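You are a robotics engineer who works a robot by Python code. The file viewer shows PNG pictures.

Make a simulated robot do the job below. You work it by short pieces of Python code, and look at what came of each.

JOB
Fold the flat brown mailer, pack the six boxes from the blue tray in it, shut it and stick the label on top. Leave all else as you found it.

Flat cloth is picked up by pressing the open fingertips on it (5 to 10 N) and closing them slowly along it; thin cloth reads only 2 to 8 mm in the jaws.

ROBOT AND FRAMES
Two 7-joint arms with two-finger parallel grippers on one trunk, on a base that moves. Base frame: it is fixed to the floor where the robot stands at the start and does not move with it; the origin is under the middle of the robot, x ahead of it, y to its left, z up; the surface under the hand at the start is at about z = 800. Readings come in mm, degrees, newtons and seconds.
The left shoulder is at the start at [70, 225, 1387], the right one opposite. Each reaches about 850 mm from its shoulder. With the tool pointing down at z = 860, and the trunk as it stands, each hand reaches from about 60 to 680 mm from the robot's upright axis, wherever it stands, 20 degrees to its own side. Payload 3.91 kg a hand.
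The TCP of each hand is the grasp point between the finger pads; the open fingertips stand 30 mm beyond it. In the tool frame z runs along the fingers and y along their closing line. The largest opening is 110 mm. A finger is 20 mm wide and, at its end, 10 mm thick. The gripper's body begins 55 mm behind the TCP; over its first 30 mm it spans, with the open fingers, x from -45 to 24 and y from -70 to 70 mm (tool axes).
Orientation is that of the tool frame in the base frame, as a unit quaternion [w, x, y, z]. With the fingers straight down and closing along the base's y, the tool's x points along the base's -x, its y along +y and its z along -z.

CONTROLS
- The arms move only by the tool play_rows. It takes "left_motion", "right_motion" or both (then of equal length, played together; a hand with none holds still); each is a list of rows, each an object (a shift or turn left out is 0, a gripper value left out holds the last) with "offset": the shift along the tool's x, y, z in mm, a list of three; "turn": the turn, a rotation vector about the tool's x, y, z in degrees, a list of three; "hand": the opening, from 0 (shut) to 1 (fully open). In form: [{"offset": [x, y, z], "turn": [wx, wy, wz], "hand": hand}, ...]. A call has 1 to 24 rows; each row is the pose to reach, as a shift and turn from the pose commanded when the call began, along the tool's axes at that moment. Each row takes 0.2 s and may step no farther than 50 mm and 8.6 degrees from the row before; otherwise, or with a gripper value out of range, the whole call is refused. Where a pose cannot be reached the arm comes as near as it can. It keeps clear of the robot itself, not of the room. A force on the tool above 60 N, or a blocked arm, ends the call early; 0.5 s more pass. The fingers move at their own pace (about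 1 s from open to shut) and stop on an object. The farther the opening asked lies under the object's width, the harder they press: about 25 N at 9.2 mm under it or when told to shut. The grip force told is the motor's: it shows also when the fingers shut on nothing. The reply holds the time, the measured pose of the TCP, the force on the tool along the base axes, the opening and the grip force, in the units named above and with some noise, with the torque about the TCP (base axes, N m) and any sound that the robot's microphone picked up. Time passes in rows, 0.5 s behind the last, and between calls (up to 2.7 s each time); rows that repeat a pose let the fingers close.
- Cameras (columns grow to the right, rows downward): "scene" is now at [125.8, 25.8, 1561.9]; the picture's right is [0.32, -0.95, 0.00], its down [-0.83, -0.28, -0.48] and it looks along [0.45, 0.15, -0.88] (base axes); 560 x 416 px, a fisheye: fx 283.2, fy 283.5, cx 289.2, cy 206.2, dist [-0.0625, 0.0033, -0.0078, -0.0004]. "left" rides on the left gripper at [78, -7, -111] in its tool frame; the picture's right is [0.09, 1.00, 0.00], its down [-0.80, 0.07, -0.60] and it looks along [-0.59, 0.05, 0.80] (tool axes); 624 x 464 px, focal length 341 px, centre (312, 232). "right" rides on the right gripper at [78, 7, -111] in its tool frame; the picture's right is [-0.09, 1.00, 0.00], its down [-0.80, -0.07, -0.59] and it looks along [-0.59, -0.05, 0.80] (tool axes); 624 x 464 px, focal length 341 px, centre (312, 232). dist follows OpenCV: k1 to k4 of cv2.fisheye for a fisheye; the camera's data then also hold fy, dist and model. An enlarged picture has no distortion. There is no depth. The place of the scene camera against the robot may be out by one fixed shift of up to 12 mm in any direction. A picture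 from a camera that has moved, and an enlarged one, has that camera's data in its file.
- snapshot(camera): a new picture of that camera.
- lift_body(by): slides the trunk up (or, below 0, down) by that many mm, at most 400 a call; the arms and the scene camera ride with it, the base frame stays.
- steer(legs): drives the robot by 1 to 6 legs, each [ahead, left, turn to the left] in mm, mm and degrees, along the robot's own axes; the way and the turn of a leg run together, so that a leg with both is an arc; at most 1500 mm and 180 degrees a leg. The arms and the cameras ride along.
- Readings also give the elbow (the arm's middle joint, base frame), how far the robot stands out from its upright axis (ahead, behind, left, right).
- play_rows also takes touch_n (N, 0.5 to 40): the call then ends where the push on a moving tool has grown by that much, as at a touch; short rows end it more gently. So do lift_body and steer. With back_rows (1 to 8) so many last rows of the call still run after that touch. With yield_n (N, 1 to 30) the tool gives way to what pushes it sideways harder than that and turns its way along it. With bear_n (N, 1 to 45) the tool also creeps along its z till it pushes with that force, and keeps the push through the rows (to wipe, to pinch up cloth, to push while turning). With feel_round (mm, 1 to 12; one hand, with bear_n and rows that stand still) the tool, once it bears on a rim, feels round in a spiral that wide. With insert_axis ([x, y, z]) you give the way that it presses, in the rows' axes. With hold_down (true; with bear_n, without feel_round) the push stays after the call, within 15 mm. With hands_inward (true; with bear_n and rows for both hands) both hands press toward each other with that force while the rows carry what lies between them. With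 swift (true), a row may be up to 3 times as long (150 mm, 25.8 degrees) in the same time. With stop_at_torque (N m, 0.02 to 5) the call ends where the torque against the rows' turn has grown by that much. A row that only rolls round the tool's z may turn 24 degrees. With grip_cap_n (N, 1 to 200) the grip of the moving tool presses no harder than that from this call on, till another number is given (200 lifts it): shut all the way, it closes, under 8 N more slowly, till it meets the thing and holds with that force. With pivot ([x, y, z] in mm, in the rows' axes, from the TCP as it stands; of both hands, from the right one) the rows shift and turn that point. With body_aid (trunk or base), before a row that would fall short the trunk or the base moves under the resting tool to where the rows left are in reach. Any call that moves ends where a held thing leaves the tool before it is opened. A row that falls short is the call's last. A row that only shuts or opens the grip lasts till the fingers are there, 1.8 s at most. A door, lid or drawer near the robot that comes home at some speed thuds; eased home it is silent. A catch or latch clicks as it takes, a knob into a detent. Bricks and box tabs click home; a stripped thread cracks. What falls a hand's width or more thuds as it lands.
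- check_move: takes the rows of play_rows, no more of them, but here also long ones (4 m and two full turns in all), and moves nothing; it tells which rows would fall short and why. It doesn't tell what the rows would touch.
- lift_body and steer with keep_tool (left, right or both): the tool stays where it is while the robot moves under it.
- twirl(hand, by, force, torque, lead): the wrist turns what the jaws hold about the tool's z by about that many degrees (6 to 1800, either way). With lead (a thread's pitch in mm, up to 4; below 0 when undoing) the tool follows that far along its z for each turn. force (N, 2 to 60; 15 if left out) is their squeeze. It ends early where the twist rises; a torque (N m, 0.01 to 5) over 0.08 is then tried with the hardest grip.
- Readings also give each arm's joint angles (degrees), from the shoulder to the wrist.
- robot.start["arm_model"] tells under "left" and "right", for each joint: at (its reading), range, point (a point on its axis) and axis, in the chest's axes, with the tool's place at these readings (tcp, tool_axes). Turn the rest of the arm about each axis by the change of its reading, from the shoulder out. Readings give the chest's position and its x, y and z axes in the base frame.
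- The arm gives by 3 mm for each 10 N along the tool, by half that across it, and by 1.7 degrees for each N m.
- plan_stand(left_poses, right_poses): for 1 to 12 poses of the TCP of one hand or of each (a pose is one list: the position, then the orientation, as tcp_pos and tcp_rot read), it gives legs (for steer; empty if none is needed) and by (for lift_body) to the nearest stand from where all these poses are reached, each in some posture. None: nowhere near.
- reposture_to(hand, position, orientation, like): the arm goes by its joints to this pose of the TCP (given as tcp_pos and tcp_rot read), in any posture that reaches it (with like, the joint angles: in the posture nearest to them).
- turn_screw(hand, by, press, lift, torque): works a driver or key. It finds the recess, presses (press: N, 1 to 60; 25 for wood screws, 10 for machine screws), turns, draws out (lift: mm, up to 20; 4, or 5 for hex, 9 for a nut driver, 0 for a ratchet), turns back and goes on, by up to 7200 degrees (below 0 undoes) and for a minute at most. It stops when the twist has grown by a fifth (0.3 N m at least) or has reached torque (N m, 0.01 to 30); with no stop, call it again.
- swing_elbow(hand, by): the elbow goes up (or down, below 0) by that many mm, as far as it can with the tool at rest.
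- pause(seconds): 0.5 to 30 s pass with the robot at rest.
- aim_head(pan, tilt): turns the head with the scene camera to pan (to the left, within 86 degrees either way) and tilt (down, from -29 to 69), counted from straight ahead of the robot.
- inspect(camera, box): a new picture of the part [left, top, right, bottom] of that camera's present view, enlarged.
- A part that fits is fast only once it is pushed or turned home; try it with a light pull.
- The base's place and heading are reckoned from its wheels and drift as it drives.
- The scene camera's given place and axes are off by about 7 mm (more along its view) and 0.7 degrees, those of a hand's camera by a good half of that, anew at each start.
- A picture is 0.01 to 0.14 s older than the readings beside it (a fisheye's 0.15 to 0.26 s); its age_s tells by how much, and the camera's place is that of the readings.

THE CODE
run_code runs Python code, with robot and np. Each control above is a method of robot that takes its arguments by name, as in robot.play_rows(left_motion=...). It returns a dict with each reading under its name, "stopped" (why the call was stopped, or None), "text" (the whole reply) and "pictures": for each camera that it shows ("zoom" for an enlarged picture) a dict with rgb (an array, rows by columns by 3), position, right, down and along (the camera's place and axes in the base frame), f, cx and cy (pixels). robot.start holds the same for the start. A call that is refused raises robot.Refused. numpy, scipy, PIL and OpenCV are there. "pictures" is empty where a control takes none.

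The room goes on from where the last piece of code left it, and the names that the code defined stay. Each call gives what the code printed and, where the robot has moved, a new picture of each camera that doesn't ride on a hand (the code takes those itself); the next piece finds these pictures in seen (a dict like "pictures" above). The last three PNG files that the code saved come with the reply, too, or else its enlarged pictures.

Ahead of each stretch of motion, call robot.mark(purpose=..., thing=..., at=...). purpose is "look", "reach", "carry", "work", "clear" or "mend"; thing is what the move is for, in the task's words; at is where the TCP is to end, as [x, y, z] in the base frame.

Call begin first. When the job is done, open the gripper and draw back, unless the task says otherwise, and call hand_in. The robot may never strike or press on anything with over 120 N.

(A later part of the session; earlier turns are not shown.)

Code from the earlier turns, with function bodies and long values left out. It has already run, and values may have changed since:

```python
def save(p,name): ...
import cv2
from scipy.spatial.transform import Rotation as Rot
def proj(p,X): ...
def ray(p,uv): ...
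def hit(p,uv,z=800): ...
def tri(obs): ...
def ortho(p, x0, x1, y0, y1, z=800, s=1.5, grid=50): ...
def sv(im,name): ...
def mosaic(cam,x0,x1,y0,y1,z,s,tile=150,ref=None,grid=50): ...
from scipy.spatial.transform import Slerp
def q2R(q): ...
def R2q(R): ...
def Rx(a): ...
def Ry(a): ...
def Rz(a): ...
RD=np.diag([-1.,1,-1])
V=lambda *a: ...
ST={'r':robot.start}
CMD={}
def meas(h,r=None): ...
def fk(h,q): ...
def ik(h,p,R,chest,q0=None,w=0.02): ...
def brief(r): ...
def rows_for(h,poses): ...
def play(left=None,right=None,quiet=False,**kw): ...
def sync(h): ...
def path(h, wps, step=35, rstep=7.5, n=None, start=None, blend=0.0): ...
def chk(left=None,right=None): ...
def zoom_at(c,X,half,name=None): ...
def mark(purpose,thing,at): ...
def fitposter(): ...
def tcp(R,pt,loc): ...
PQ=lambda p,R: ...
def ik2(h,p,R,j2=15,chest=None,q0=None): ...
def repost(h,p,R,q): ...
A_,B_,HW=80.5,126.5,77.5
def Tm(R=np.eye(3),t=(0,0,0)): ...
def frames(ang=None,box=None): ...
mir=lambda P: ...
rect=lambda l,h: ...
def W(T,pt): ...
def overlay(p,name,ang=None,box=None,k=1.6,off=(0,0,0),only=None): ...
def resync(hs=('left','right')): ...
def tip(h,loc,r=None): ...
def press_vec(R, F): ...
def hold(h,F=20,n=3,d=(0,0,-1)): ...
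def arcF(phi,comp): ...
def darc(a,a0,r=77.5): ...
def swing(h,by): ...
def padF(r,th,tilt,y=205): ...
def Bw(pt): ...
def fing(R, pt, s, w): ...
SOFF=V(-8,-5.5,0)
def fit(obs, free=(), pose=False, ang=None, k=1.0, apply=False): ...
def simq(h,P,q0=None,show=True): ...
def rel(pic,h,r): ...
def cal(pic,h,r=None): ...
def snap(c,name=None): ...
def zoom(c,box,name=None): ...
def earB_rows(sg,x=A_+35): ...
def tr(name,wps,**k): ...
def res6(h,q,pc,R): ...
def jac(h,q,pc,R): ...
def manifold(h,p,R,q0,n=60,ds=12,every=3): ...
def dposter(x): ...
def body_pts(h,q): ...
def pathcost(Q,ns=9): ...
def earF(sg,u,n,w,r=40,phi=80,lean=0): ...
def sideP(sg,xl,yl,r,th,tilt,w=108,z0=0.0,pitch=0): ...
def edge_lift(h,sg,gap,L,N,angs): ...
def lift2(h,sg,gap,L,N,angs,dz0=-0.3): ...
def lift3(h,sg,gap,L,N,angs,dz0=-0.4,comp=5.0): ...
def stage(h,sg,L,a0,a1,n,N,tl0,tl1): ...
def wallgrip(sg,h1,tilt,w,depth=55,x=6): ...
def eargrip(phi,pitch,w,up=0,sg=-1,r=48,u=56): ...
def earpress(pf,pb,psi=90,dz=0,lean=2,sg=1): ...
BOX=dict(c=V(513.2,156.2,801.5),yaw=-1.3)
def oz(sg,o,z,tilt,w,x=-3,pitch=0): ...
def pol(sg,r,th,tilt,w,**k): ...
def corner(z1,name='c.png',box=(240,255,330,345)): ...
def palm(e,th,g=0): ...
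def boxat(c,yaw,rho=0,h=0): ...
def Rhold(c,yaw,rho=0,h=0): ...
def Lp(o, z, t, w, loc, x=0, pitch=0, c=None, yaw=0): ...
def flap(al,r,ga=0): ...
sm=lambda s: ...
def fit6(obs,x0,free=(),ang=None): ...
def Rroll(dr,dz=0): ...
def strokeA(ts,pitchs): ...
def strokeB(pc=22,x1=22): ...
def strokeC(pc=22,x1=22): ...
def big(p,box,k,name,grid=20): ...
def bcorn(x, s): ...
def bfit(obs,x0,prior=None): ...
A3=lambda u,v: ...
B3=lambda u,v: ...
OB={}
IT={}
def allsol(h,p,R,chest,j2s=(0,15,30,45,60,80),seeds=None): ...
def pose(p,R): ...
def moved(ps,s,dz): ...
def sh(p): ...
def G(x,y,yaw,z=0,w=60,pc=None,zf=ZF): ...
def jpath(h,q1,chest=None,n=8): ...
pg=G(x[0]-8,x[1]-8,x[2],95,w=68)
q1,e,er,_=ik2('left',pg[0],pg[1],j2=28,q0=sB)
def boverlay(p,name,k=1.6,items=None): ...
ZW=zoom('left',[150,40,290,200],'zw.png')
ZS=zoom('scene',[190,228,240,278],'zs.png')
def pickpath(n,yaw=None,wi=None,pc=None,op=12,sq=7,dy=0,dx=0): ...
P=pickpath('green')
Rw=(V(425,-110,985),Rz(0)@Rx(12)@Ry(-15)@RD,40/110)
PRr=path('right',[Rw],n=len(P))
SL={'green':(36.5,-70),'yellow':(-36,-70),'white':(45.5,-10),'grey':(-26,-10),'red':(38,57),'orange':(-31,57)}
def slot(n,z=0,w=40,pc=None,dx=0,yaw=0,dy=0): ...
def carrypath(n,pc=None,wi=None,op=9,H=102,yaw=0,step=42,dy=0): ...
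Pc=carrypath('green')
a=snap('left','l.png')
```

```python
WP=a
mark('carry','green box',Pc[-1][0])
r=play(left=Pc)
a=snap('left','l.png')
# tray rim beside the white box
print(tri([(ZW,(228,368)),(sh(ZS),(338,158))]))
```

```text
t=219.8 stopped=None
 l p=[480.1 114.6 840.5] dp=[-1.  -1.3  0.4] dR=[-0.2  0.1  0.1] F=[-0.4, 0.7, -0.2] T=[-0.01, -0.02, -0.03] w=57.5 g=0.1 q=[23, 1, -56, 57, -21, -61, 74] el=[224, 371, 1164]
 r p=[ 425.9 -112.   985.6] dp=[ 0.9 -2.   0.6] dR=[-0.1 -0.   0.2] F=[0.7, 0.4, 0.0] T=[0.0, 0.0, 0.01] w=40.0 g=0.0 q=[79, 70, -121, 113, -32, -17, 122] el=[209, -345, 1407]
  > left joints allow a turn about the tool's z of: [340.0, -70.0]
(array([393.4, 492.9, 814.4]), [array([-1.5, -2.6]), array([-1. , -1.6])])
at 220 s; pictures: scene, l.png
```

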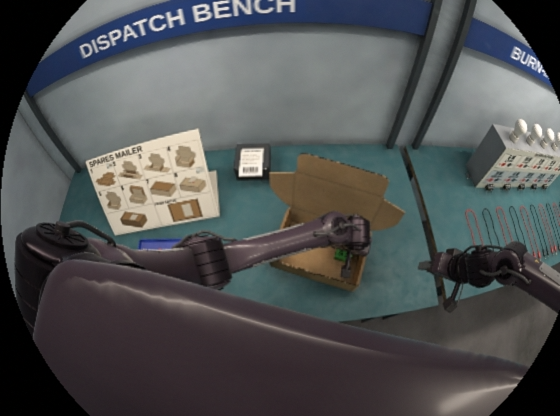

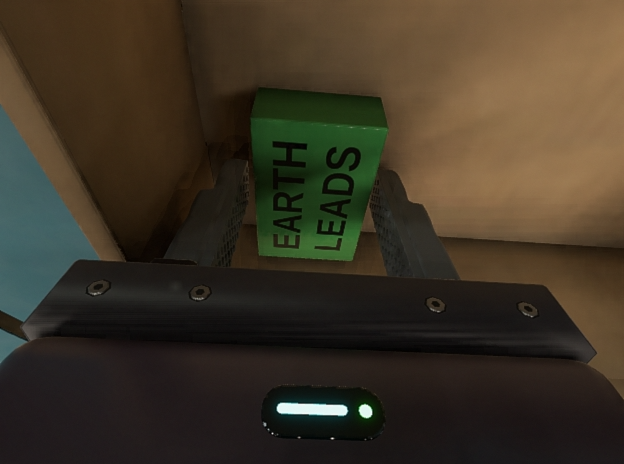

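```python
x=IT['white']; loc=lambda X: Rz(-x[2])@(X-V(x[0],x[1],0))
for nm,p,uvs in[('scene inner',sh(ZS),[(333,185),(325,340),(312,540)]),('scene outer',sh(ZS),[(348,185),(339,340),(326,540)]),('hand outer',ZW,[(155,5),(186,185),(215,350)]),('hand hi',ZW,[(160,5),(191,185),(220,350)]),('far rim scene',sh(ZS),[(200,157),(310,153)]),('far rim hand',ZW,[(260,387),(560,418)])]:
    print(nm,[np.round(loc(hit(p,uv,815)),1) for uv in uvs])
print([np.round(loc(hit(ZW,uv,826.8)),1) for uv in[(190,113),(385,125),(245,355)]])
```

```text
scene inner [array([ 33.6, -27.7, 815. ]), array([-31. , -24.2, 815. ]), array([-107.5,  -19. ,  815. ])]
scene outer [array([ 32.8, -33.7, 815. ]), array([-31.7, -29.6, 815. ]), array([-108.1,  -24.2,  815. ])]
hand outer [array([-44.5, -25.7, 815. ]), array([ -5.9, -28.2, 815. ]), array([ 40.7, -31.1, 815. ])]
hand hi [array([-44.6, -24.7, 815. ]), array([ -6., -27., 815.]), array([ 40.6, -29.7, 815. ])]
far rim scene [array([ 52.7,  26.1, 815. ]), array([ 48.8, -18.5, 815. ])]
far rim hand [array([ 52.3, -21.2, 815. ]), array([ 56.3,  61.3, 815. ])]
[array([-28.6, -19. , 826.8]), array([-29.3,  20.8, 826.8]), array([ 32.4, -18.9, 826.8])]
at 220 s; pictures: none, as the robot has not moved
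```

```python
def fetch(n,yaw=None,wi=None,pc=None,op=12,sq=7,zg=0,H=92,step=46,stop=None,dy=0,dx=0):
    x=IT[n]; yaw=x[2] if yaw is None else yaw; wi=x[4] if wi is None else wi
    p,R,g=CMD['left']; c=V(x[0],x[1],0)+Rz(yaw)@V(dx,dy,0)
    gp=G(c[0],c[1],yaw,zg,wi+op,pc); top=G(c[0],c[1],yaw,62,wi+op,pc)
    d=gp[0]-p; d[2]=0; D=np.linalg.norm(d); d/=D; zt=839.5+H
    sl=Slerp([0,1],Rot.from_matrix([R,gp[1]])); at=lambda q,z: V(q[0],q[1],z)
    P=[(p+V(0,0,14),R,g)]
    wp=[(at(p+V(-3,0,0),885),R,g),(at(p+d*35+V(-6,0,0),zt),sl(0.08).as_matrix(),g),(at(gp[0]-d*70,zt),sl(0.85).as_matrix(),gp[2])]
    if stop is not None:
        return P+path('left',wp[:2]+[(at(gp[0]-d*60,max(zt,gp[0][2]+stop)),sl(0.87).as_matrix(),gp[2]),G(c[0],c[1],yaw,stop,wi+op,pc)],step=step,blend=0.5,start=P[-1])
    P+=path('left',wp+[(top[0]-d*6,top[1],gp[2]),G(c[0],c[1],yaw,32,wi+op,pc)],step=step,blend=0.4,start=P[-1])
    P+=[G(c[0],c[1],yaw,zg+z,wi+op,pc) for z in(12,3,0)]
    P+=[(gp[0],gp[1],(wi-sq)/110)]
    return P
P=fetch('white',zg=9,dx=1,dy=0.7); print(len(P)); c=chk(left=P)
for p,R,g in P: print(np.round(p),end='')
if 'every row' in c['text']:
    mark('reach','white box',P[-1][0]); r=play(left=P); a=snap('left','l.png')
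```

```text
16
every row is in reach
[481. 116. 854.][474. 124. 896.][462. 150. 927.][448. 191. 932.][433. 233. 932.][417. 275. 932.][402. 317. 932.][387. 359. 932.][372. 401. 932.][357. 442. 926.][343. 480. 907.][336. 498. 872.][336. 498. 861.][336. 498. 852.][336. 498. 849.][336. 498. 849.]t=224.9 stopped=None
 l p=[334.9 498.9 849.3] dp=[-1.1  0.8  0.7] dR=[-0.   0.3  0.2] F=[1.5, 0.1, 2.4] T=[-0.01, -0.05, 0.03] w=38.9 g=15.5 q=[-28, 31, -1, 98, -30, -52, 71] el=[-8, 532, 1201]
 r p=[ 425.8 -111.4  985.8] dp=[ 0.8 -1.4  0.8] dR=[-0.1 -0.   0.2] F=[0.1, -0.4, -0.2] T=[0.0, -0.04, 0.01] w=40.0 g=0.0 q=[79, 70, -121, 113, -32, -17, 122] el=[209, -345, 1407]
  > left joints allow a turn about the tool's z of: [300.0, -120.0]
at 225 s; pictures: scene, l.png
```

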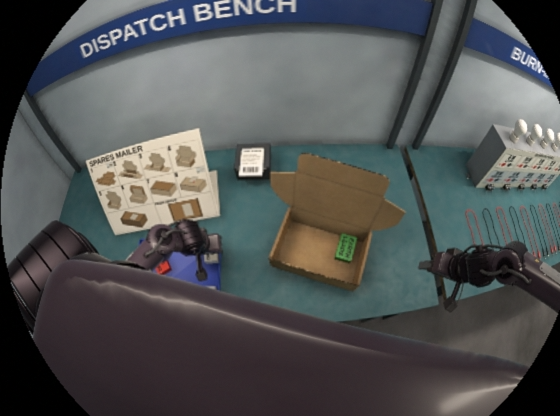

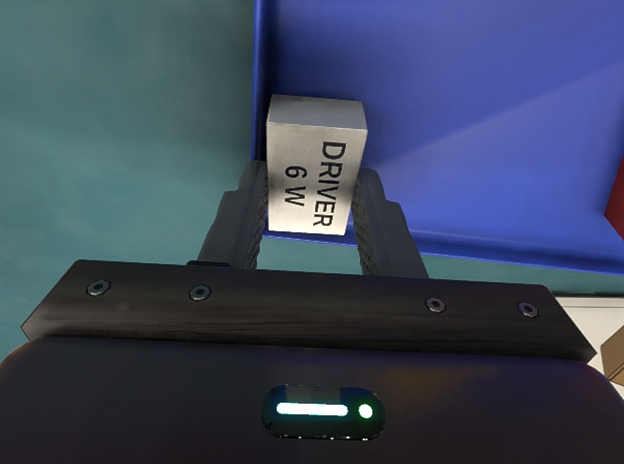

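```python
def carry(n,pc=None,wi=None,op=9,H=102,yaw=0,step=44,zg=0):
    p,R,g=CMD['left']; wi=IT[n][4] if wi is None else wi; w=g*110
    S_=lambda z,dx=0,w_=w: slot(n,z+zg,w_,pc,dx=dx,yaw=yaw)
    a=S_(H,-6); d=a[0]-p; d[2]=0; d/=np.linalg.norm(d)
    P=[(p+V(0,0,12),R,g)]
    P+=path('left',[(p+V(0,0,42),R,g),(p+V(0,0,H)+d*70,Slerp([0,1],Rot.from_matrix([R,a[1]]))(0.15).as_matrix(),g),(a[0]-d*6,a[1],g),S_(60,-2),S_(28)],step=step,blend=0.4,start=P[-1])
    P+=[S_(9),S_(0),S_(0,0,wi+op)]
    return P
def clearance(P,n,zg=0,rot=0):
    # least gap of the held box to the mailer's left wall top
    out=[]
    for A,B in zip(P,P[1:]):
        for s in(0,.5):
            p=A[0]+(B[0]-A[0])*s; l=Rz(-BOX['yaw'])@(p-BOX['c']); zb=p[2]-36.5-zg-801.5
            if abs(l[1]-123)<(IT[n][3] if rot else IT[n][4])/2+22 and abs(l[0])<125: out.append(round(zb-81))
    return out
Pc=carry('white',zg=9); print(len(Pc),clearance(Pc,'white',9)); c=chk(left=Pc)
if 'every row' in c['text']:
    mark('carry','white box',Pc[-1][0]); r=play(left=Pc); a=snap('left','l1.png')
    P=fetch('red'); print(len(P)); c=chk(left=P)
    if r['stopped'] is None and 'every row' in c['text']:
        mark('reach','red box',P[-1][0]); r=play(left=P); a=snap('left','l.png')
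```

```text
15 [23, 23, 23, 23, 23]
every row is in reach
t=228.5 stopped=None
 l p=[492.3 175.3 849.8] dp=[ 2.  -0.6  0.7] dR=[0.  0.1 0.1] F=[0.9, 0.3, -0.6] T=[0.01, 0.04, 0.01] w=48.8 g=0.1 q=[21, 9, -51, 65, -27, -62, 74] el=[214, 411, 1162]
 r p=[ 426.7 -111.9  984.3] dp=[ 1.7 -1.9 -0.7] dR=[-0.1 -0.   0.2] F=[-0.3, -0.5, 0.0] T=[-0.01, 0.0, -0.01] w=40.0 g=0.1 q=[79, 70, -121, 113, -32, -17, 122] el=[209, -345, 1407]
  > left joints allow a turn about the tool's z of: [340.0, -120.0]
19
every row is in reach
t=233.6 stopped=None
 l p=[242.  642.2 839.7] dp=[-0.7 -1.4  0.1] dR=[ 0.2 -0.1  0. ] F=[0.5, 0.1, 0.4] T=[-0.01, 0.03, 0.0] w=45.2 g=18.2 q=[-40, 29, 20, 90, -34, -42, 82] el=[-58, 533, 1227]
 r p=[ 425.4 -110.7  985.3] dp=[ 0.4 -0.7  0.3] dR=[-0.2  0.1  0.2] F=[0.0, -0.2, 0.5] T=[0.01, 0.02, 0.02] w=40.0 g=0.0 q=[79, 70, -121, 113, -32, -17, 122] el=[212, -349, 1406]
  > left joints allow a turn about the tool's z of: [310.0, -130.0]
at 234 s; pictures: scene, l1.png, l.png
```

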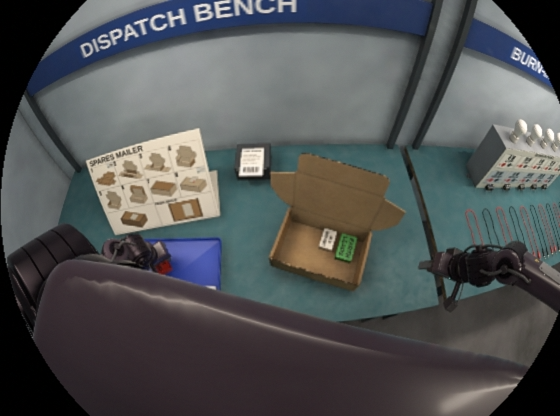

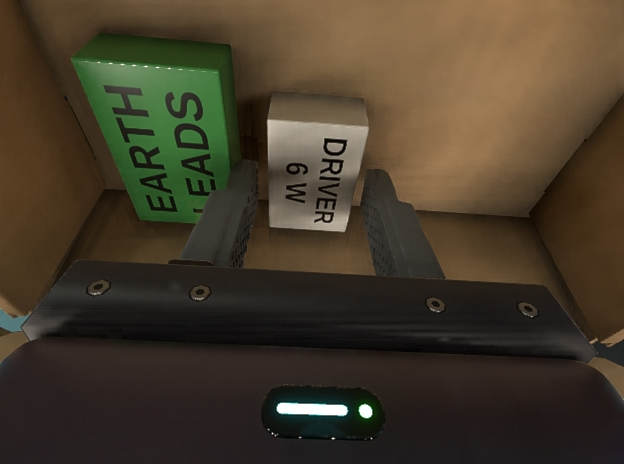

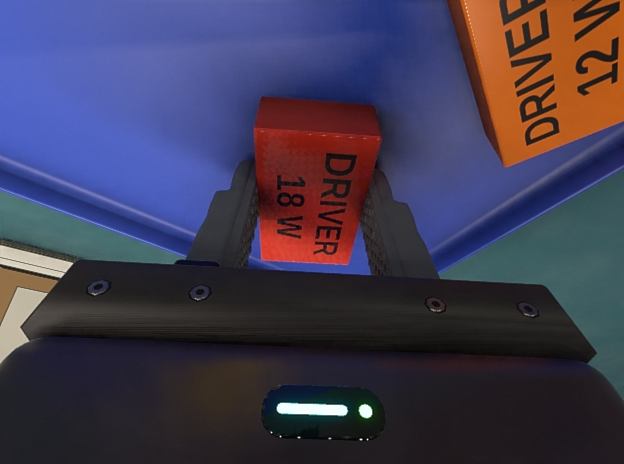

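```python
RP_=a
Pc=carry('red'); print(len(Pc),clearance(Pc,'red')); c=chk(left=Pc)
if 'every row' in c['text']:
    mark('carry','red box',Pc[-1][0]); r=play(left=Pc); a=snap('left','l1.png')
    P=fetch('yellow',pc=0,stop=70); print(len(P)); c=chk(left=P); simq('left',P[::3]+P[-1:])
```

```text
18 [23, 23, 23, 23, 22]
every row is in reach
t=237.7 stopped=None
 l p=[482.2 242.5 840. ] dp=[-0.8 -0.4 -0.1] dR=[ 0.2 -0.3 -0.2] F=[1.5, -0.5, 0.1] T=[0.02, -0.02, -0.05] w=54.4 g=0.2 q=[17, 17, -47, 72, -30, -58, 74] el=[194, 457, 1164]
 r p=[ 424.3 -111.8  983.9] dp=[-0.7 -1.8 -1.1] dR=[-0.1  0.2  0.1] F=[0.4, -0.3, 0.3] T=[0.01, 0.01, -0.05] w=40.0 g=0.1 q=[79, 71, -121, 113, -32, -17, 122] el=[210, -346, 1408]
  > left joints allow a turn about the tool's z of: [330.0, -140.0]
11
every row is in reach
1 [483. 243. 854.] [ 16.  18. -45.  74. -33. -60.  74.] 0.0 [ 193.  455. 1163.]
2 [418. 296. 932.] [ -6.  15. -17. 101. -46. -78.  78.] 0.0 [  85.  452. 1146.]
3 [319. 387. 932.] [-29.  10.   5. 115. -50. -77.  82.] 0.0 [ -29.  434. 1170.]
4 [220. 476. 924.] [-41.   0.  30. 118. -65. -69.  90.] 0.0 [ -85.  388. 1198.]
5 [189. 504. 908.] [-44.   0.  34. 115. -62. -64.  88.] 0.0 [ -98.  391. 1208.]
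at 238 s; pictures: scene, l1.png
```

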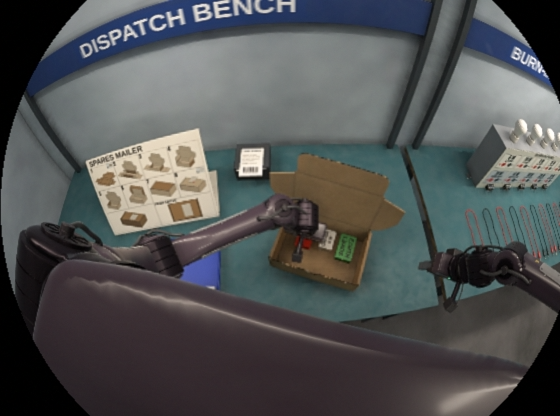

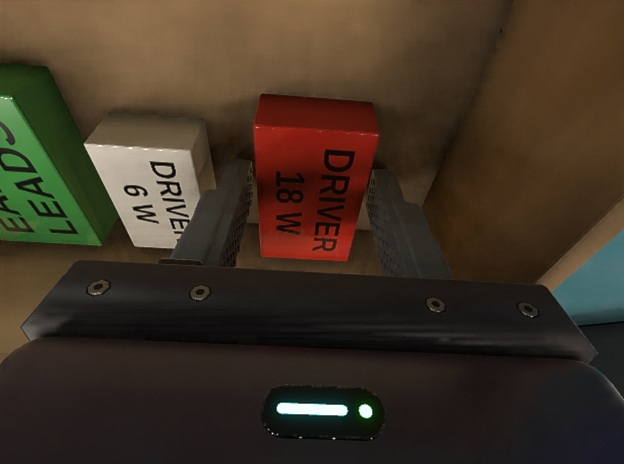

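```python
mark('reach','yellow box',P[-1][0]); r=play(left=P); a=snap('left','l.png'); boverlay(a,'o.png',items={k:IT[k] for k in('yellow','grey','orange')})
```

```text
t=240.6 stopped=None
 l p=[189.8 502.1 907.8] dp=[ 0.6 -1.8 -0.2] dR=[ 0.2  0.1 -0.1] F=[-0.2, 0.7, 1.1] T=[0.02, 0.03, -0.02] w=50.9 g=0.0 q=[-47, 9, 29, 115, -61, -60, 97] el=[-107, 438, 1224]
 r p=[ 424.7 -111.5  983.7] dp=[-0.3 -1.5 -1.3] dR=[-0.1  0.2  0.1] F=[0.7, -0.1, -0.6] T=[-0.04, -0.01, -0.02] w=40.0 g=0.1 q=[79, 70, -121, 112, -32, -17, 122] el=[209, -346, 1408]
  > left joints allow a turn about the tool's z of: [320.0, -50.0]
at 241 s; pictures: scene, l.png, o.png
```

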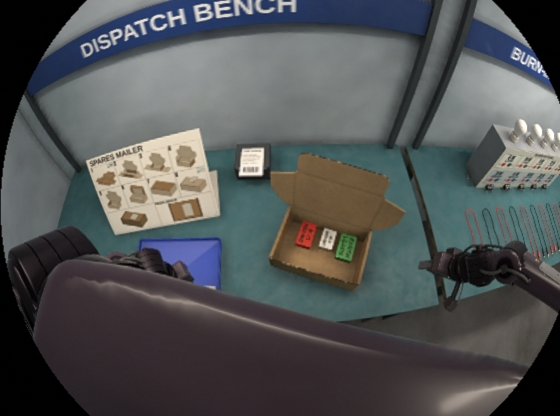

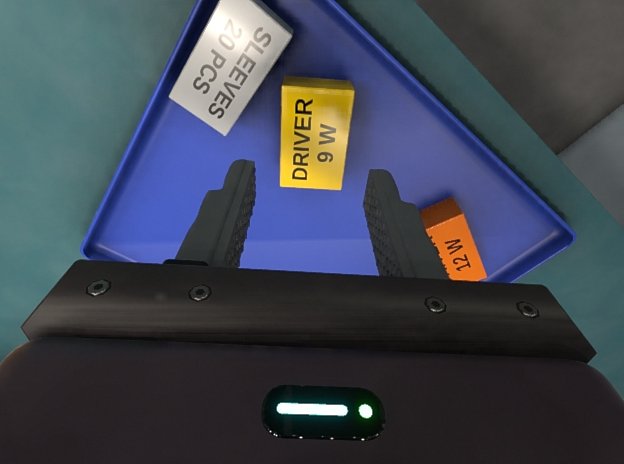

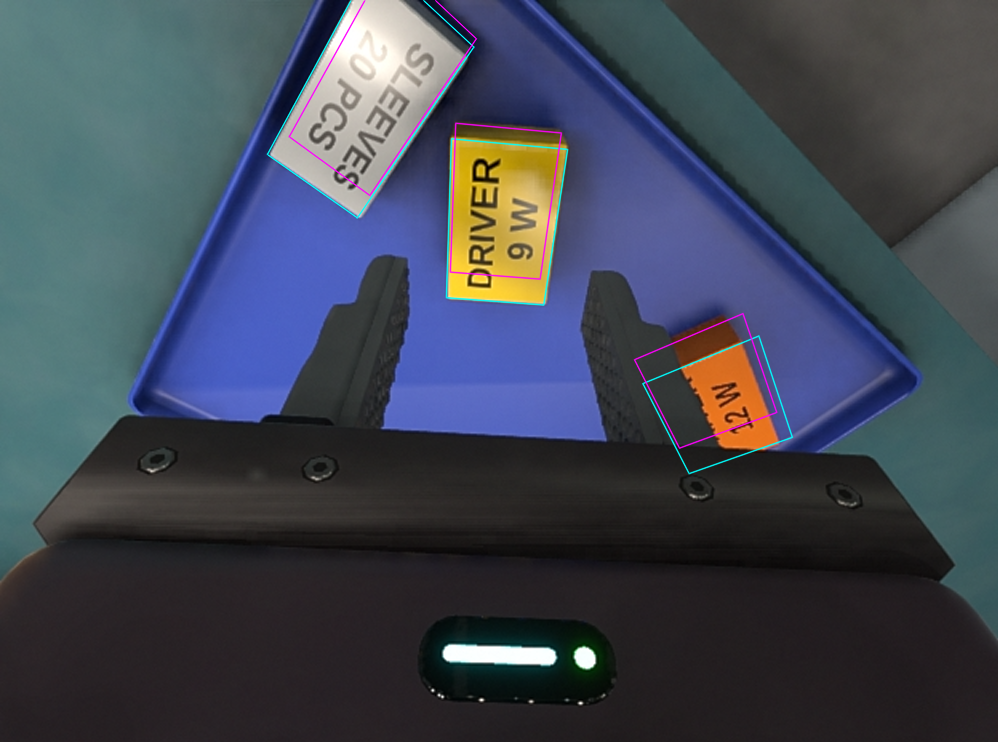

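```python
YP=a
OB['orange']=OB['orange'][:2]+[(RP_,(1,-1,1),(504,167)),(RP_,(1,-1,0),(487,135)),(YP,(-1,1,1),(463,212)),(YP,(-1,1,0),(452,198))]
IT['orange']=bfit(OB['orange'],(148,636,89.4,69,44,23))
OB['grey']+=[(YP,(1,-1,1),(169,96)),(YP,(1,1,1),(225,135)),(YP,(-1,1,1),(293,33))]
IT['grey']=bfit(OB['grey'],IT['grey'])
x=IT['yellow']; lg=lambda X: Rz(-IT['grey'][2])@(X-V(IT['grey'][0],IT['grey'][1],0))
print('finger back corners in grey frame',[np.round(lg(V(x[0],x[1],0)+Rz(x[2])@V(s,-(x[4]/2+6+10),0))) for s in(-10,10)],'half w',IT['grey'][4]/2)
P=pickpath('yellow',pc=0); c=chk(left=P)
if 'every row' in c['text']:
    mark('reach','yellow box',P[-1][0]); r=play(left=P); a=snap('left','l.png')
    Pc=carry('yellow',pc=0); print(len(Pc),clearance(Pc,'yellow')); c=chk(left=Pc); simq('left',Pc[::3])
```

```text
[147.9 634.4  90.3  69.6  45.1  20.9] res 1.0
[207.2 445.6  21.2  66.8  35.1  22. ] res 0.5
finger back corners in grey frame [array([16., 26.,  0.]), array([33., 37.,  0.])] half w 17.530509309424936
every row is in reach
t=242.7 stopped=None
 l p=[189.4 502.4 836.7] dp=[ 0.2 -1.5 -1.3] dR=[ 0.2  0.2 -0.1] F=[-0.3, 0.8, -0.7] T=[0.01, 0.02, 0.0] w=38.5 g=15.8 q=[-45, 14, 18, 103, -40, -54, 84] el=[-98, 457, 1216]
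 r p=[ 424.2 -111.3  984. ] dp=[-0.8 -1.3 -1. ] dR=[-0.1  0.2  0.1] F=[0.4, -0.6, -0.7] T=[0.04, -0.01, 0.01] w=40.0 g=0.1 q=[79, 70, -121, 112, -32, -17, 122] el=[209, -346, 1408]
  > left joints allow a turn about the tool's z of: [320.0, -60.0]
17 []
every row is in reach
1 [189. 504. 850.] [-45.  13.  20. 104. -43. -55.  86.] 0.0 [-100.  452. 1219.]
2 [228. 435. 939.] [-39.  -7.  26. 122. -61. -77.  81.] 0.0 [ -83.  350. 1196.]
3 [291. 322. 940.] [-28.   4.  -1. 116. -57. -86.  89.] 0.0 [ -30.  400. 1164.]
4 [355. 208. 940.] [ -9.   0. -19. 100. -56. -93.  88.] 0.0 [  67.  375. 1139.]
5 [409. 118. 910.] [ 11.  -3. -36.  75. -48. -84.  83.] 0.0 [ 168.  354. 1148.]
6 [413. 116. 838.] [ 18.  -1. -47.  60. -36. -69.  79.] 0.0 [ 197.  359. 1157.]
at 243 s; pictures: scene, l.png
```

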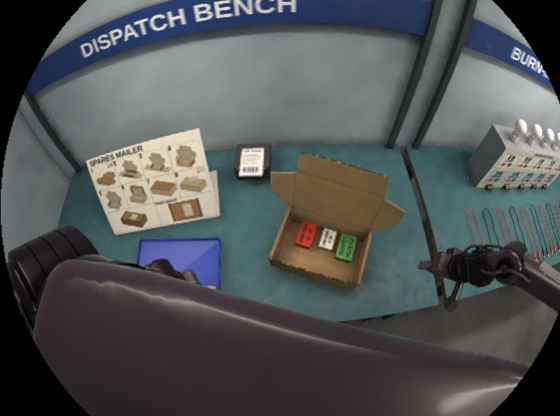

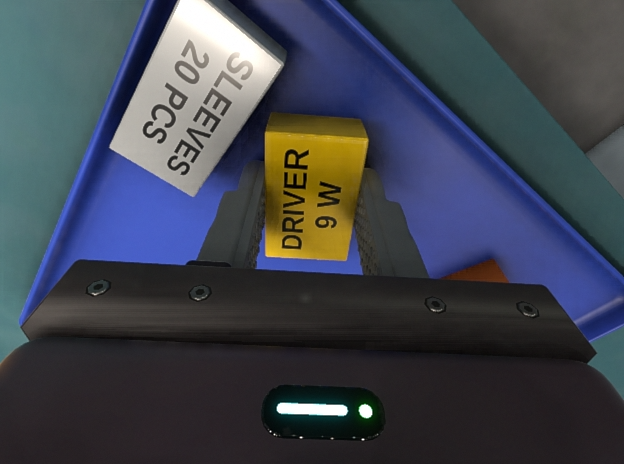

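```python
def carryF(n,wi=None,op=9,H=101,step=44,zg=0):
    p,R,g=CMD['left']; wi=IT[n][4] if wi is None else wi; w=g*110
    S_=lambda z,dx=0,w_=w,pc=0: slot(n,z+zg,w_,pc,dx=dx)
    a=S_(H+3,4,pc=5); d=a[0]-p; d[2]=0; d/=np.linalg.norm(d); sl=Slerp([0,1],Rot.from_matrix([R,a[1]]))
    P=[(p+V(0,0,12),R,g)]
    mid=(p+a[0])/2+V(25,10,0); mid[2]=a[0][2]
    P+=path('left',[(p+V(0,0,42),R,g),(p+V(0,0,H-10)+d*70,sl(0.17).as_matrix(),g),(mid,sl(0.55).as_matrix()@Ry(5),g),(a[0]-d*4,a[1],g),S_(60,2,pc=1),S_(28)],step=step,blend=0.35,start=P[-1])
    P+=[S_(9),S_(0),S_(0,0,wi+op)]
    return P
def gap(P,L,Wd,zg=0):
    m=99
    for A,B in zip(P,P[1:]):
        for s in np.linspace(0,1,5):
            p=A[0]+(B[0]-A[0])*s; R=A[1] if s<.5 else B[1]
            for u in np.linspace(-L/2,L/2,7):
              for v in np.linspace(-Wd/2,Wd/2,5):
                l=Rz(-BOX['yaw'])@(p+R@V(u,v,35+zg)-BOX['c'])
                dx=abs(l[0])-80.5; dy=abs(l[1])-123
                dh=min(np.hypot(max(abs(dx)-1.5,0),max(dy-4.5,0)),np.hypot(max(abs(dy)-4.5,0),max(dx-1.5,0)))
                m=min(m,np.hypot(dh,max(l[2]-80,0)))
    return round(m,1)
Pc=carryF('yellow'); print(len(Pc),gap(Pc,61,40)); c=chk(left=Pc); simq('left',Pc[::3])
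if 'every row' in c['text'] and gap(Pc,61,40)>7:
    mark('carry','yellow box',Pc[-1][0]); r=play(left=Pc); a=snap('left','l1.png')
    P=fetch('grey',pc=0,zg=8,dy=0.5); print(len(P)); c=chk(left=P); simq('left',P[::3])
```

```text
17 12.5
every row is in reach
1 [189. 504. 850.] [-45.  13.  20. 104. -43. -55.  86.] 0.0 [-100.  452. 1219.]
2 [235. 431. 930.] [-40.  -0.  21. 120. -59. -74.  85.] 0.0 [ -86.  386. 1196.]
3 [319. 330. 942.] [-23.  -6.   7. 112. -61. -92.  78.] 0.0 [  -4.  352. 1155.]
4 [374. 211. 943.] [ -6.   1. -20.  99. -55. -91.  86.] 0.0 [  79.  380. 1138.]
5 [414. 117. 910.] [ 12.  -1. -38.  76. -45. -82.  83.] 0.0 [ 172.  361. 1149.]
6 [413. 116. 838.] [ 18.  -1. -47.  60. -36. -69.  79.] 0.0 [ 197.  359. 1157.]
t=246.8 stopped=None
 l p=[412.3 116.  839. ] dp=[-0.5 -0.2  0.5] dR=[-0.1  0.1 -0.1] F=[-0.4, 0.3, -0.5] T=[-0.03, 0.02, -0.03] w=48.6 g=0.2 q=[20, 0, -50, 60, -42, -67, 88] el=[207, 366, 1157]
 r p=[ 424.2 -111.9  983.8] dp=[-0.8 -1.9 -1.2] dR=[-0.1  0.2  0.1] F=[0.1, 1.1, -0.5] T=[0.0, -0.02, 0.0] w=40.0 g=0.1 q=[79, 70, -121, 113, -32, -17, 122] el=[210, -347, 1406]
  > left joints allow a turn about the tool's z of: [350.0, -110.0]
16
every row is in reach
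1 [413. 116. 852.] [ 19.   0. -47.  63. -45. -70.  88.] 0.0 [ 206.  364. 1158.]
2 [369. 178. 932.] [ -4.   1. -25.  94. -54. -91.  83.] 0.0 [  96.  371. 1137.]
3 [302. 289. 932.] [-23.   7.  -9. 112. -60. -86.  82.] 0.0 [  -2.  411. 1155.]
4 [237. 399. 924.] [-40.  14.   9. 120. -61. -71.  81.] 0.0 [ -75.  452. 1202.]
5 [207. 446. 858.] [-45.  24.   5. 109. -39. -56.  69.] 0.0 [ -83.  500. 1231.]
6 [207. 446. 846.] [-44.  25.   3. 107. -36. -55.  67.] 0.0 [ -79.  502. 1228.]
at 247 s; pictures: scene, l1.png
```

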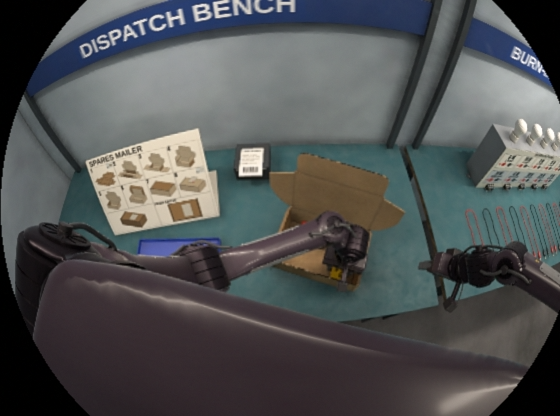

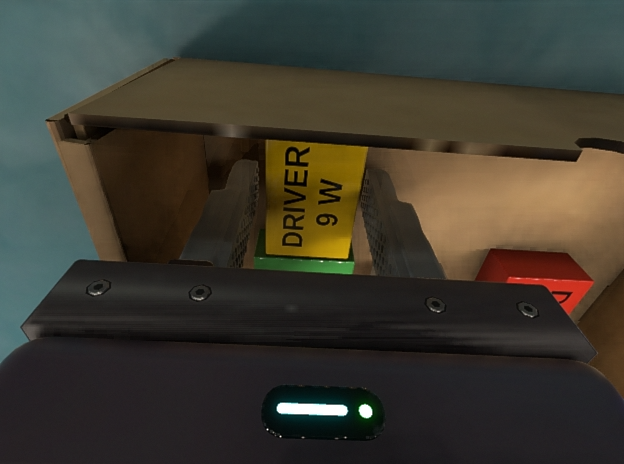

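```python
P=fetch('grey',pc=0,zg=9,dy=1.0); c=chk(left=P)
if 'every row' in c['text']:
    mark('reach','grey box',P[-1][0]); r=play(left=P); a=snap('left','l.png')
    SL['grey']=(-24,-10)
    Pc=carryF('grey',zg=9); print(len(Pc),gap(Pc,68,36,9)); c=chk(left=Pc); simq('left',Pc[::3])
```

```text
every row is in reach
t=250.7 stopped=None
 l p=[207.3 443.  848.8] dp=[ 0.5 -3.6  1.8] dR=[-0.1  0.1 -0.2] F=[0.3, -0.7, 3.3] T=[-0.09, -0.03, 0.02] w=34.7 g=18.0 q=[-44, 30, -1, 107, -36, -54, 74] el=[-70, 526, 1233]
 r p=[ 424.3 -112.   983.6] dp=[-0.7 -2.  -1.4] dR=[-0.1  0.2  0.1] F=[0.4, 0.0, 0.1] T=[0.02, -0.01, 0.01] w=40.0 g=0.1 q=[79, 70, -121, 113, -32, -17, 122] el=[210, -346, 1406]
  > left joints allow a turn about the tool's z of: [290.0, -100.0]
15 21.0
every row is in reach
1 [207. 447. 859.] [-45.  29.   2. 109. -40. -54.  76.] 0.0 [ -74.  525. 1236.]
2 [262. 384. 940.] [-26.  30.  -4. 118. -82. -65. 116.] 0.0 [  -3.  524. 1193.]
3 [355. 299. 952.] [ 33.  41. -66. 105. -82. -42. 149.] 0.0 [ 232.  559. 1242.]
4 [420. 188. 951.] [ 42.  20. -71.  86. -81. -48. 145.] 0.0 [ 293.  460. 1227.]
5 [425. 176. 856.] [ 41.  13. -78.  65. -63. -41. 126.] 0.0 [ 292.  423. 1215.]
at 251 s; pictures: scene, l.png
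```

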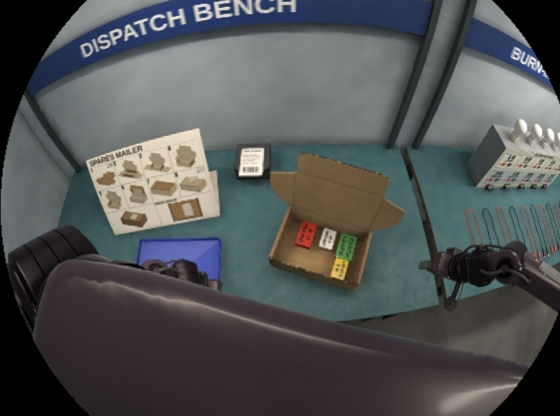

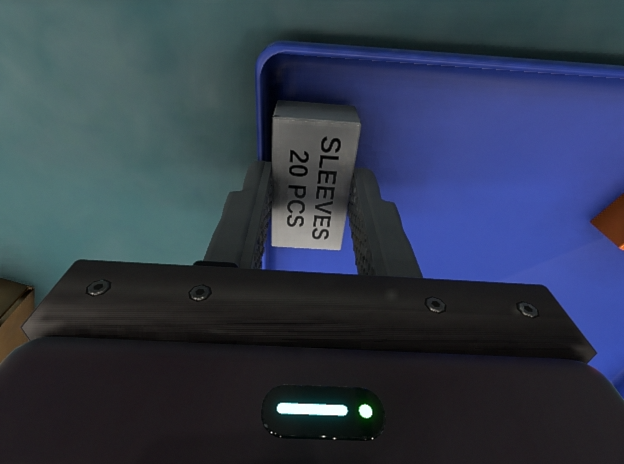

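```python
Pc=carryF('grey',zg=9,H=91); print(len(Pc),gap(Pc,68,36,9)); c=chk(left=Pc)
if 'every row' in c['text']:
    mark('carry','grey box',Pc[-1][0]); r=play(left=Pc); a=snap('left','l1.png')
    P=fetch('orange',pc=0,yaw=IT['orange'][2]-90,wi=IT['orange'][3],op=16); print(len(P)); c=chk(left=P); simq('left',P[::3])
    for p,R,g in P: print(np.round(p),end='')
```

```text
15 14.1
every row is in reach
t=254.8 stopped=None
 l p=[424.7 173.7 846.9] dp=[-0.3 -2.4 -0.6] dR=[0.  0.1 0.1] F=[0.2, 0.7, 0.7] T=[0.0, -0.01, -0.03] w=43.7 g=0.0 q=[14, 6, -40, 68, -44, -70, 80] el=[184, 397, 1150]
 r p=[ 424.3 -111.8  983.9] dp=[-0.7 -1.8 -1.1] dR=[-0.1  0.2  0.1] F=[0.5, 0.1, 0.2] T=[0.02, 0.01, 0.01] w=40.0 g=0.0 q=[79, 70, -121, 113, -32, -17, 122] el=[209, -348, 1406]
  > left joints allow a turn about the tool's z of: [340.0, -140.0]
19
left hand would fall short: row 11, 12, 13 (row 11: the arm would meet the robot's body; short by 16.0 mm and 0.0 degrees; another posture of the arm reaches the last pose; with body_aid the robot looks for a place from which the rows are in reach)
1 [425. 176. 862.] [ 13.   6. -37.  71. -47. -73.  81.] 0.0 [ 181.  393. 1149.]
2 [376. 248. 932.] [ -9.   1. -12.  99. -59. -91.  70.] 0.0 [  72.  377. 1138.]
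3 [310. 361. 932.] [-24.   0.  10. 112. -70. -85.  62.] 0.0 [  -7.  382. 1155.]
4 [243. 474. 932.] [-30.  -3.  35. 115. -82. -76.  49.] 0.0 [ -40.  371. 1170.]
5 [177. 586. 925.] [-37.   6.  50. 107. -82. -59.  39.] 0.0 [ -69.  422. 1191.]
6 [148. 634. 850.] [-39.  12.  44.  89. -58. -49.  18.] 0.0 [ -76.  453. 1203.]
7 [148. 634. 838.] [-39.  12.  43.  87. -55. -48.  16.] 0.0 [ -73.  454. 1202.]
[425. 176. 862.][415. 186. 901.][398. 211. 929.][376. 248. 932.][354. 285. 932.][332. 323. 932.][310. 361. 932.][288. 398. 932.][266. 436. 932.][243. 474. 932.][221. 512. 932.][199. 549. 932.][177. 586. 925.][157. 619. 905.][148. 634. 870.][148. 634. 850.][148. 634. 841.][148. 634. 838.][148. 634. 838.]
at 255 s; pictures: scene, l1.png
```

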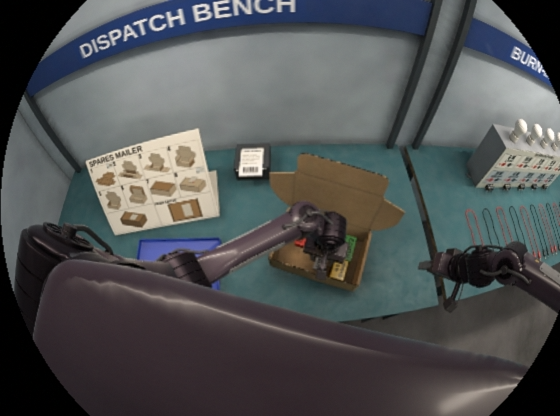

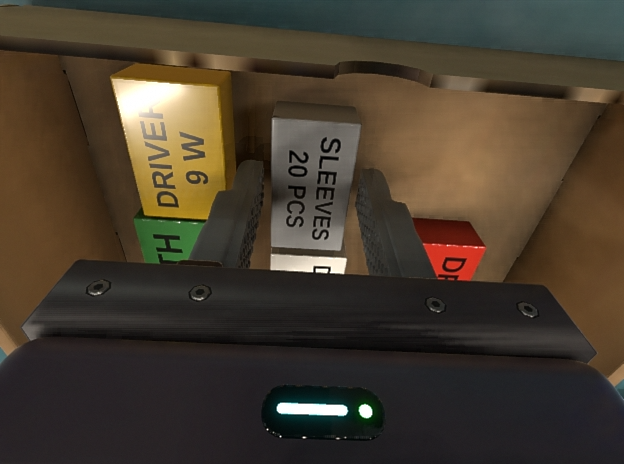

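```python
x=IT['orange']; yo=x[2]-90; p,R,g=CMD['left']; wo=x[3]+16
def tryo(pcm,zm):
    P=[(p+V(0,0,14),R,g)]
    P+=path('left',[(V(p[0]-2,p[1]+2,888),R,g),(V(405,212,930),Ry(-pcm)@RD,g),(V(335,345,930),Ry(-pcm)@RD,0.6),(V(250,490,zm),Ry(-pcm*0.6)@RD,wo/110),G(x[0]+14,x[1]-22,yo,42,wo,0),G(x[0],x[1],yo,26,wo,0)],step=46,blend=0.4,start=P[-1])
    P+=[G(x[0],x[1],yo,z,wo,0) for z in(10,0)]+[G(x[0],x[1],yo,0,x[3]-7,0)]
    return P
for pcm,zm in((6,890),(0,885),(10,890)):
    P=tryo(pcm,zm); print(len(P)); c=chk(left=P)
    if 'every row' in c['text']: break
simq('left',P[::3])
```

```text
17
every row is in reach
1 [425. 176. 862.] [ 13.   6. -37.  71. -47. -73.  81.] 0.0 [ 181.  393. 1149.]
2 [381. 258. 930.] [ -6.  13. -20. 102. -59. -81.  82.] 0.0 [  83.  436. 1143.]
3 [316. 377. 921.] [-24.  27.  -6. 112. -62. -67.  79.] 0.0 [   8.  511. 1183.]
4 [249. 490. 891.] [-42.  36.   8. 110. -51. -49.  65.] 0.0 [ -50.  557. 1247.]
5 [171. 600. 881.] [-56.  39.  23. 101. -51. -33.  54.] 0.0 [ -83.  571. 1295.]
6 [148. 634. 838.] [-53.  39.  19.  89. -45. -27.  46.] 0.0 [ -72.  572. 1284.]
at 255 s; pictures: scene
```

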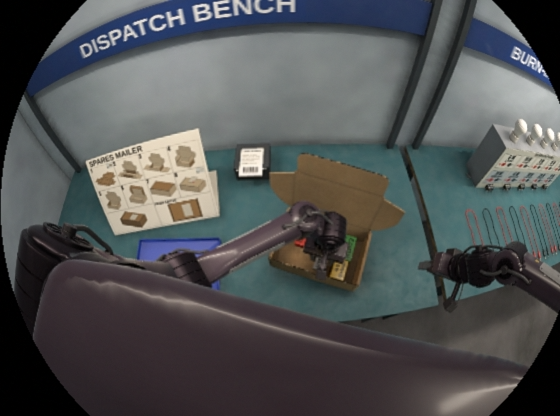

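```python
print('tray near-left corner',hit(YP,(574,237),815))
mark('reach','orange box',P[-1][0]); r=play(left=P); a=snap('left','l.png')
p,R,g=CMD['left']; w=g*110; SL['orange']=(-30,57)
S_=lambda z,dx=0,w_=w,pc=0: slot('orange',z,w_,pc,dx=dx)
Pc=[(p+V(0,0,12),R,g)]
Pc+=path('left',[(p+V(6,-8,40),R,g),(V(255,495,898),Ry(-4)@RD,g),(V(335,385,938),Ry(-7)@RD,g),S_(101,0,pc=5),S_(60,1,pc=1),S_(28)],step=44,blend=0.35,start=Pc[-1])
Pc+=[S_(9),S_(0),S_(0,0,x[3]+7)]
print(len(Pc),gap(Pc,46,70)); c=chk(left=Pc)
```

```text
tray near-left corner [ 57.1 671.  815. ]
t=259.7 stopped=None
 l p=[149.4 635.5 838.2] dp=[1.5 1.1 0.2] dR=[-0.   0.1  0. ] F=[0.4, -0.2, 0.8] T=[0.03, -0.02, 0.02] w=68.5 g=14.9 q=[-55, 48, 12, 91, -40, -23, 54] el=[-59, 606, 1305]
 r p=[ 425.7 -110.2  984.7] dp=[ 0.7 -0.2 -0.3] dR=[0.  0.2 0.2] F=[-0.4, 0.2, -0.6] T=[0.0, 0.0, 0.01] w=40.0 g=0.1 q=[79, 70, -121, 112, -32, -17, 122] el=[209, -348, 1406]
  > left joints allow a turn about the tool's z of: [260.0, -200.0]
18 20.9
every row is in reach
at 260 s; pictures: scene, l.png
```

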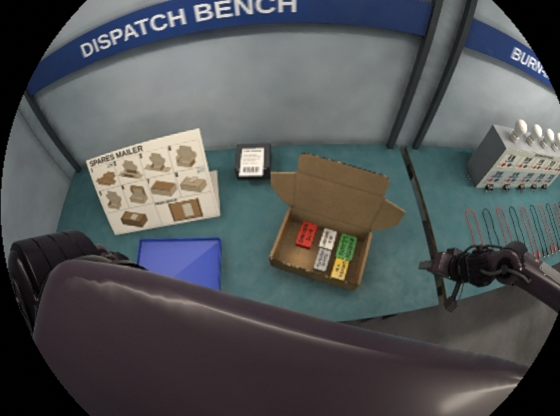

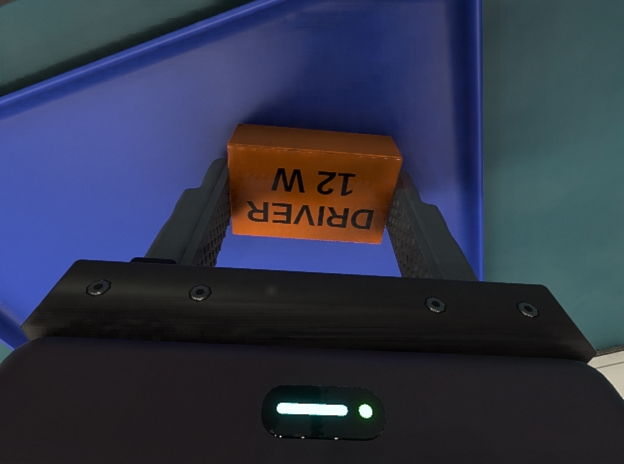

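```python
SL['orange']=(-30,59.5)
Pc=[(p+V(0,0,12),R,g)]
Pc+=path('left',[(p+V(6,-8,40),R,g),(V(255,495,895),Ry(-4)@RD,g),(V(335,385,932),Ry(-7)@RD,g),S_(96,0,pc=5),S_(60,1,pc=1),S_(28)],step=44,blend=0.35,start=Pc[-1])
Pc+=[S_(9),S_(0),S_(0,0,x[3]+6)]
print(len(Pc),gap(Pc,46,70)); c=chk(left=Pc)
if 'every row' in c['text']:
    mark('carry','orange box',Pc[-1][0]); r=play(left=Pc); a=snap('left','l1.png'); S=zoom('scene',[240,130,420,310],'z.png')
```

```text
17 15.4
every row is in reach
t=264.2 stopped=None
 l p=[418.9 244.7 838.9] dp=[-0.3 -1.   0.4] dR=[ 0.2  0.1 -0.1] F=[0.4, -0.5, 0.0] T=[0.01, -0.02, -0.02] w=75.5 g=0.2 q=[10, 13, -34, 74, -47, -68, 78] el=[162, 438, 1150]
 r p=[ 426.4 -111.2  984. ] dp=[ 1.4 -1.2 -1. ] dR=[0.  0.3 0.1] F=[0.0, -1.7, 0.3] T=[-0.03, 0.0, -0.02] w=40.0 g=0.0 q=[79, 70, -121, 113, -32, -17, 122] el=[209, -344, 1406]
  > left joints allow a turn about the tool's z of: [340.0, -180.0]
at 264 s; pictures: scene, l1.png, z.png
```

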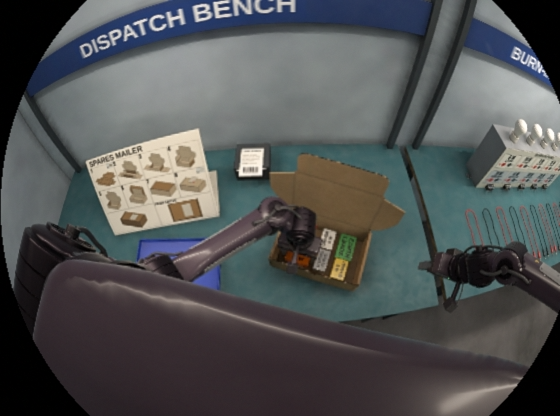

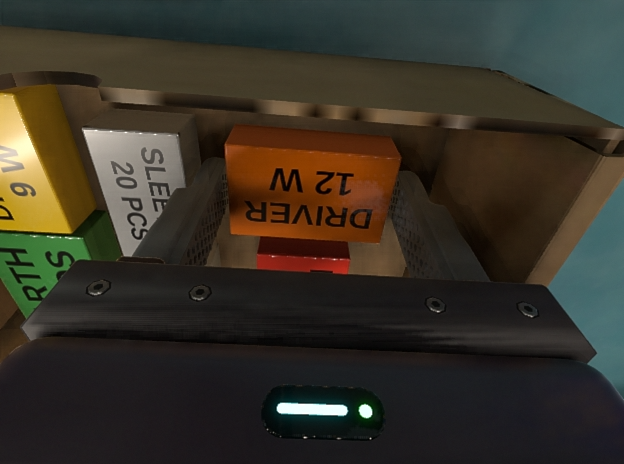

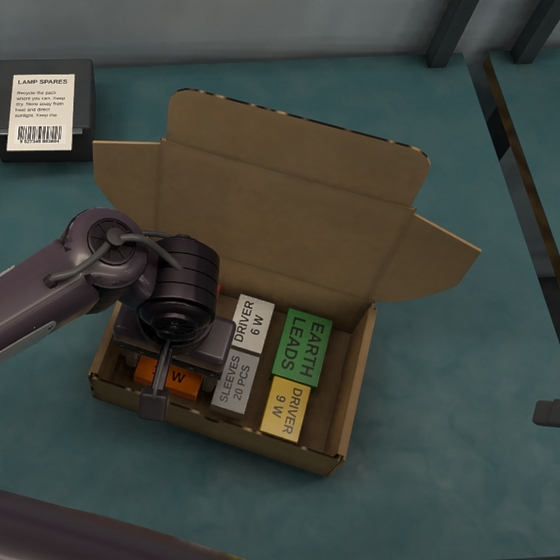

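```python
obs=[(S,'base',(-A_-1.5,-B_-1.5,-1.5),(329,476)),(S,'base',(-A_-1.5,B_+1.5,-1.5),(94,399)),(S,'lid',(157.5,116.7,0),(161,140)),(S,'DL',(67.5,-127.5,0),(93,142)),(S,'lid',(157.5,-116.7,0),(416,210)),(S,'DR',(67.5,127.5,0),(481,250)),(S,'B',(HW,-124.7,0),(375,303))]
a_,b_=fit(obs,free=('B','lid'),pose=True)
overlay(S,'o.png',ang=a_,box=b_,off=SOFF,k=1.8)
def lidf(phi,xh):
    Rb=Rz(BOX['yaw']); H=Bw((xh,0,np.sqrt(HW**2-(xh-A_)**2))); Rl=Rb@Ry(-(90-phi))
    return H,Rl   # Rl columns: x = outer normal, y, z = along the lid
def tuckgrip(tau,phi,xh,w,r=25,y=-35,back=0):
    H,Rl=lidf(phi,xh); C=H+Rl@V(0,y,157.5); Rt=Rl@Ry(-tau); R=Rt@Rz(90)@RD
    return (C+Rt@V(0,0,r+30+back),R,w/110)
def flapgrip(sg,phi,xh,de,psi,w,d=51,s=95,back=0):
    H,Rl=lidf(phi,xh); Rf=Rl@Rz(-sg*(90-de)); pt=H+Rl@V(0,sg*116.7,s)+Rf@V(-d,0,0); R=Rf@Ry(-psi)@RD
    return (pt-R@V(0,0,30+back),R,w/110)
qR=np.array(ST['r']['right_joint angles'],float); qL=np.array(ST['r']['left_joint angles'],float)
def show(h,PP,q0,j2):
    q=q0
    for p,R,g in PP:
        q,e,er,pts=ik2(h,p,R,j2=j2,q0=q); print(np.round(p),np.round(q),'%.1f %.1f'%(e,er),np.round(pts[3]),np.round(pts[5]))
print('tuck R'); show('right',[tuckgrip(0,94.7,90,40,back=60),tuckgrip(0,94.7,90,0),tuckgrip(35,92,88,0),tuckgrip(68,92,88,0)],qR+V(0,0,0,0,0,0,-90) if False else qR-np.array([0,0,0,0,0,0,90]),60)
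print('flap R'); show('right',[flapgrip(-1,94,90,0,5,30,back=55),flapgrip(-1,94,90,0,5,6),flapgrip(-1,88,86,50,12,6),flapgrip(-1,82,82,100,18,0),flapgrip(-1,62,81,100,18,0),flapgrip(-1,45,81,95,18,0)],qR-np.array([0,0,0,0,0,0,90]),60)
print('flap L'); show('left',[flapgrip(1,94,90,0,5,30,back=55),flapgrip(1,94,90,0,5,6),flapgrip(1,88,86,50,12,6),flapgrip(1,82,82,100,18,0),flapgrip(1,62,81,100,18,0),flapgrip(1,45,81,95,18,0)],qL-np.array([0,0,0,0,0,0,90]),10)
```

```text
{'B': np.float64(86.3), 'lid': np.float64(-3.4)} [449.8 185.3 801.5] yaw 0.34 res mm [-1.1  0.2  1.1 -0.1  0.7  0.2  0.5  1.1 -0.1 -0.6 -0.2  0.2 -0.8 -0.4]
tuck R
[ 561.  151. 1150.] [  95.    2. -105.   60.  -82.   16.   59.] 0.0 0.0 [ 395.  -64. 1459.] [ 577.  151. 1339.]
[ 556.  151. 1090.] [ 85.   2. -99.  56. -82.   5.  55.] 0.0 0.0 [ 394.  -63. 1407.] [ 572.  151. 1279.]
[ 512.  151. 1082.] [ 63.  18. -83.  97. -80. -57.  70.] 0.0 0.0 [ 357. -145. 1307.] [ 409.  151. 1241.]
[ 492.  151. 1058.] [  76.   13. -129.  105.   -7.  -88.   45.] 0.0 0.0 [ 380. -126. 1357.] [ 319.  152. 1136.]
flap R
[ 551.   11. 1058.] [ 77.  29. -91.  73. -79.  -3.  44.] 0.0 0.0 [ 361. -200. 1375.] [ 564.   -6. 1246.]
[ 547.   15. 1003.] [ 70.  26. -90.  67. -75.  -7.  40.] 0.0 0.0 [ 357. -187. 1343.] [ 560.   -1. 1192.]
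[ 486.   32. 1002.] [ 61.  41. -87.  98. -62. -28.  98.] 0.0 0.0 [ 306. -254. 1322.] [ 449.    7. 1186.]
[455.  80. 993.] [ 45.  30. -77. 102. -69. -64. 153.] 0.0 0.0 [ 288. -207. 1249.] [ 372.   90. 1164.]
[419.  80. 960.] [  34.   31. -107.  102.   61.  -68.   57.] 0.0 0.0 [ 239. -212. 1213.] [ 284.   91. 1093.]
[400.  75. 924.] [ 11.  25. -94.  86.  75. -34.  39.] 0.0 0.0 [ 148. -181. 1162.] [ 231.   80. 1010.]
flap L
[ 552.  361. 1058.] [  22.    4.  -11.   84.   37. -113. -116.] 0.0 0.0 [ 226.  395. 1168.] [ 565.  377. 1246.]
[ 548.  356. 1003.] [  29.    6.  -24.   66.   82. -112. -153.] 0.0 0.0 [ 258.  398. 1186.] [ 562.  373. 1192.]
[ 487.  339. 1002.] [   6.   -4.  -12.   96.   82.  -93. -110.] 0.0 0.0 [ 149.  352. 1143.] [ 451.  365. 1186.]
[455. 292. 993.] [-11.  10. -31. 111.  44. -71.  -2.] 0.0 0.0 [  58.  419. 1143.] [ 373.  282. 1164.]
[420. 292. 960.] [-28.  10. -28. 111.  34. -34.   7.] 0.0 0.0 [ -30.  420. 1168.] [ 284.  283. 1093.]
[401. 298. 924.] [-33.  10. -26.  99.  29.  -2.  11.] 0.0 0.0 [ -51.  420. 1179.] [ 231.  293. 1010.]
at 264 s; pictures: o.png
```

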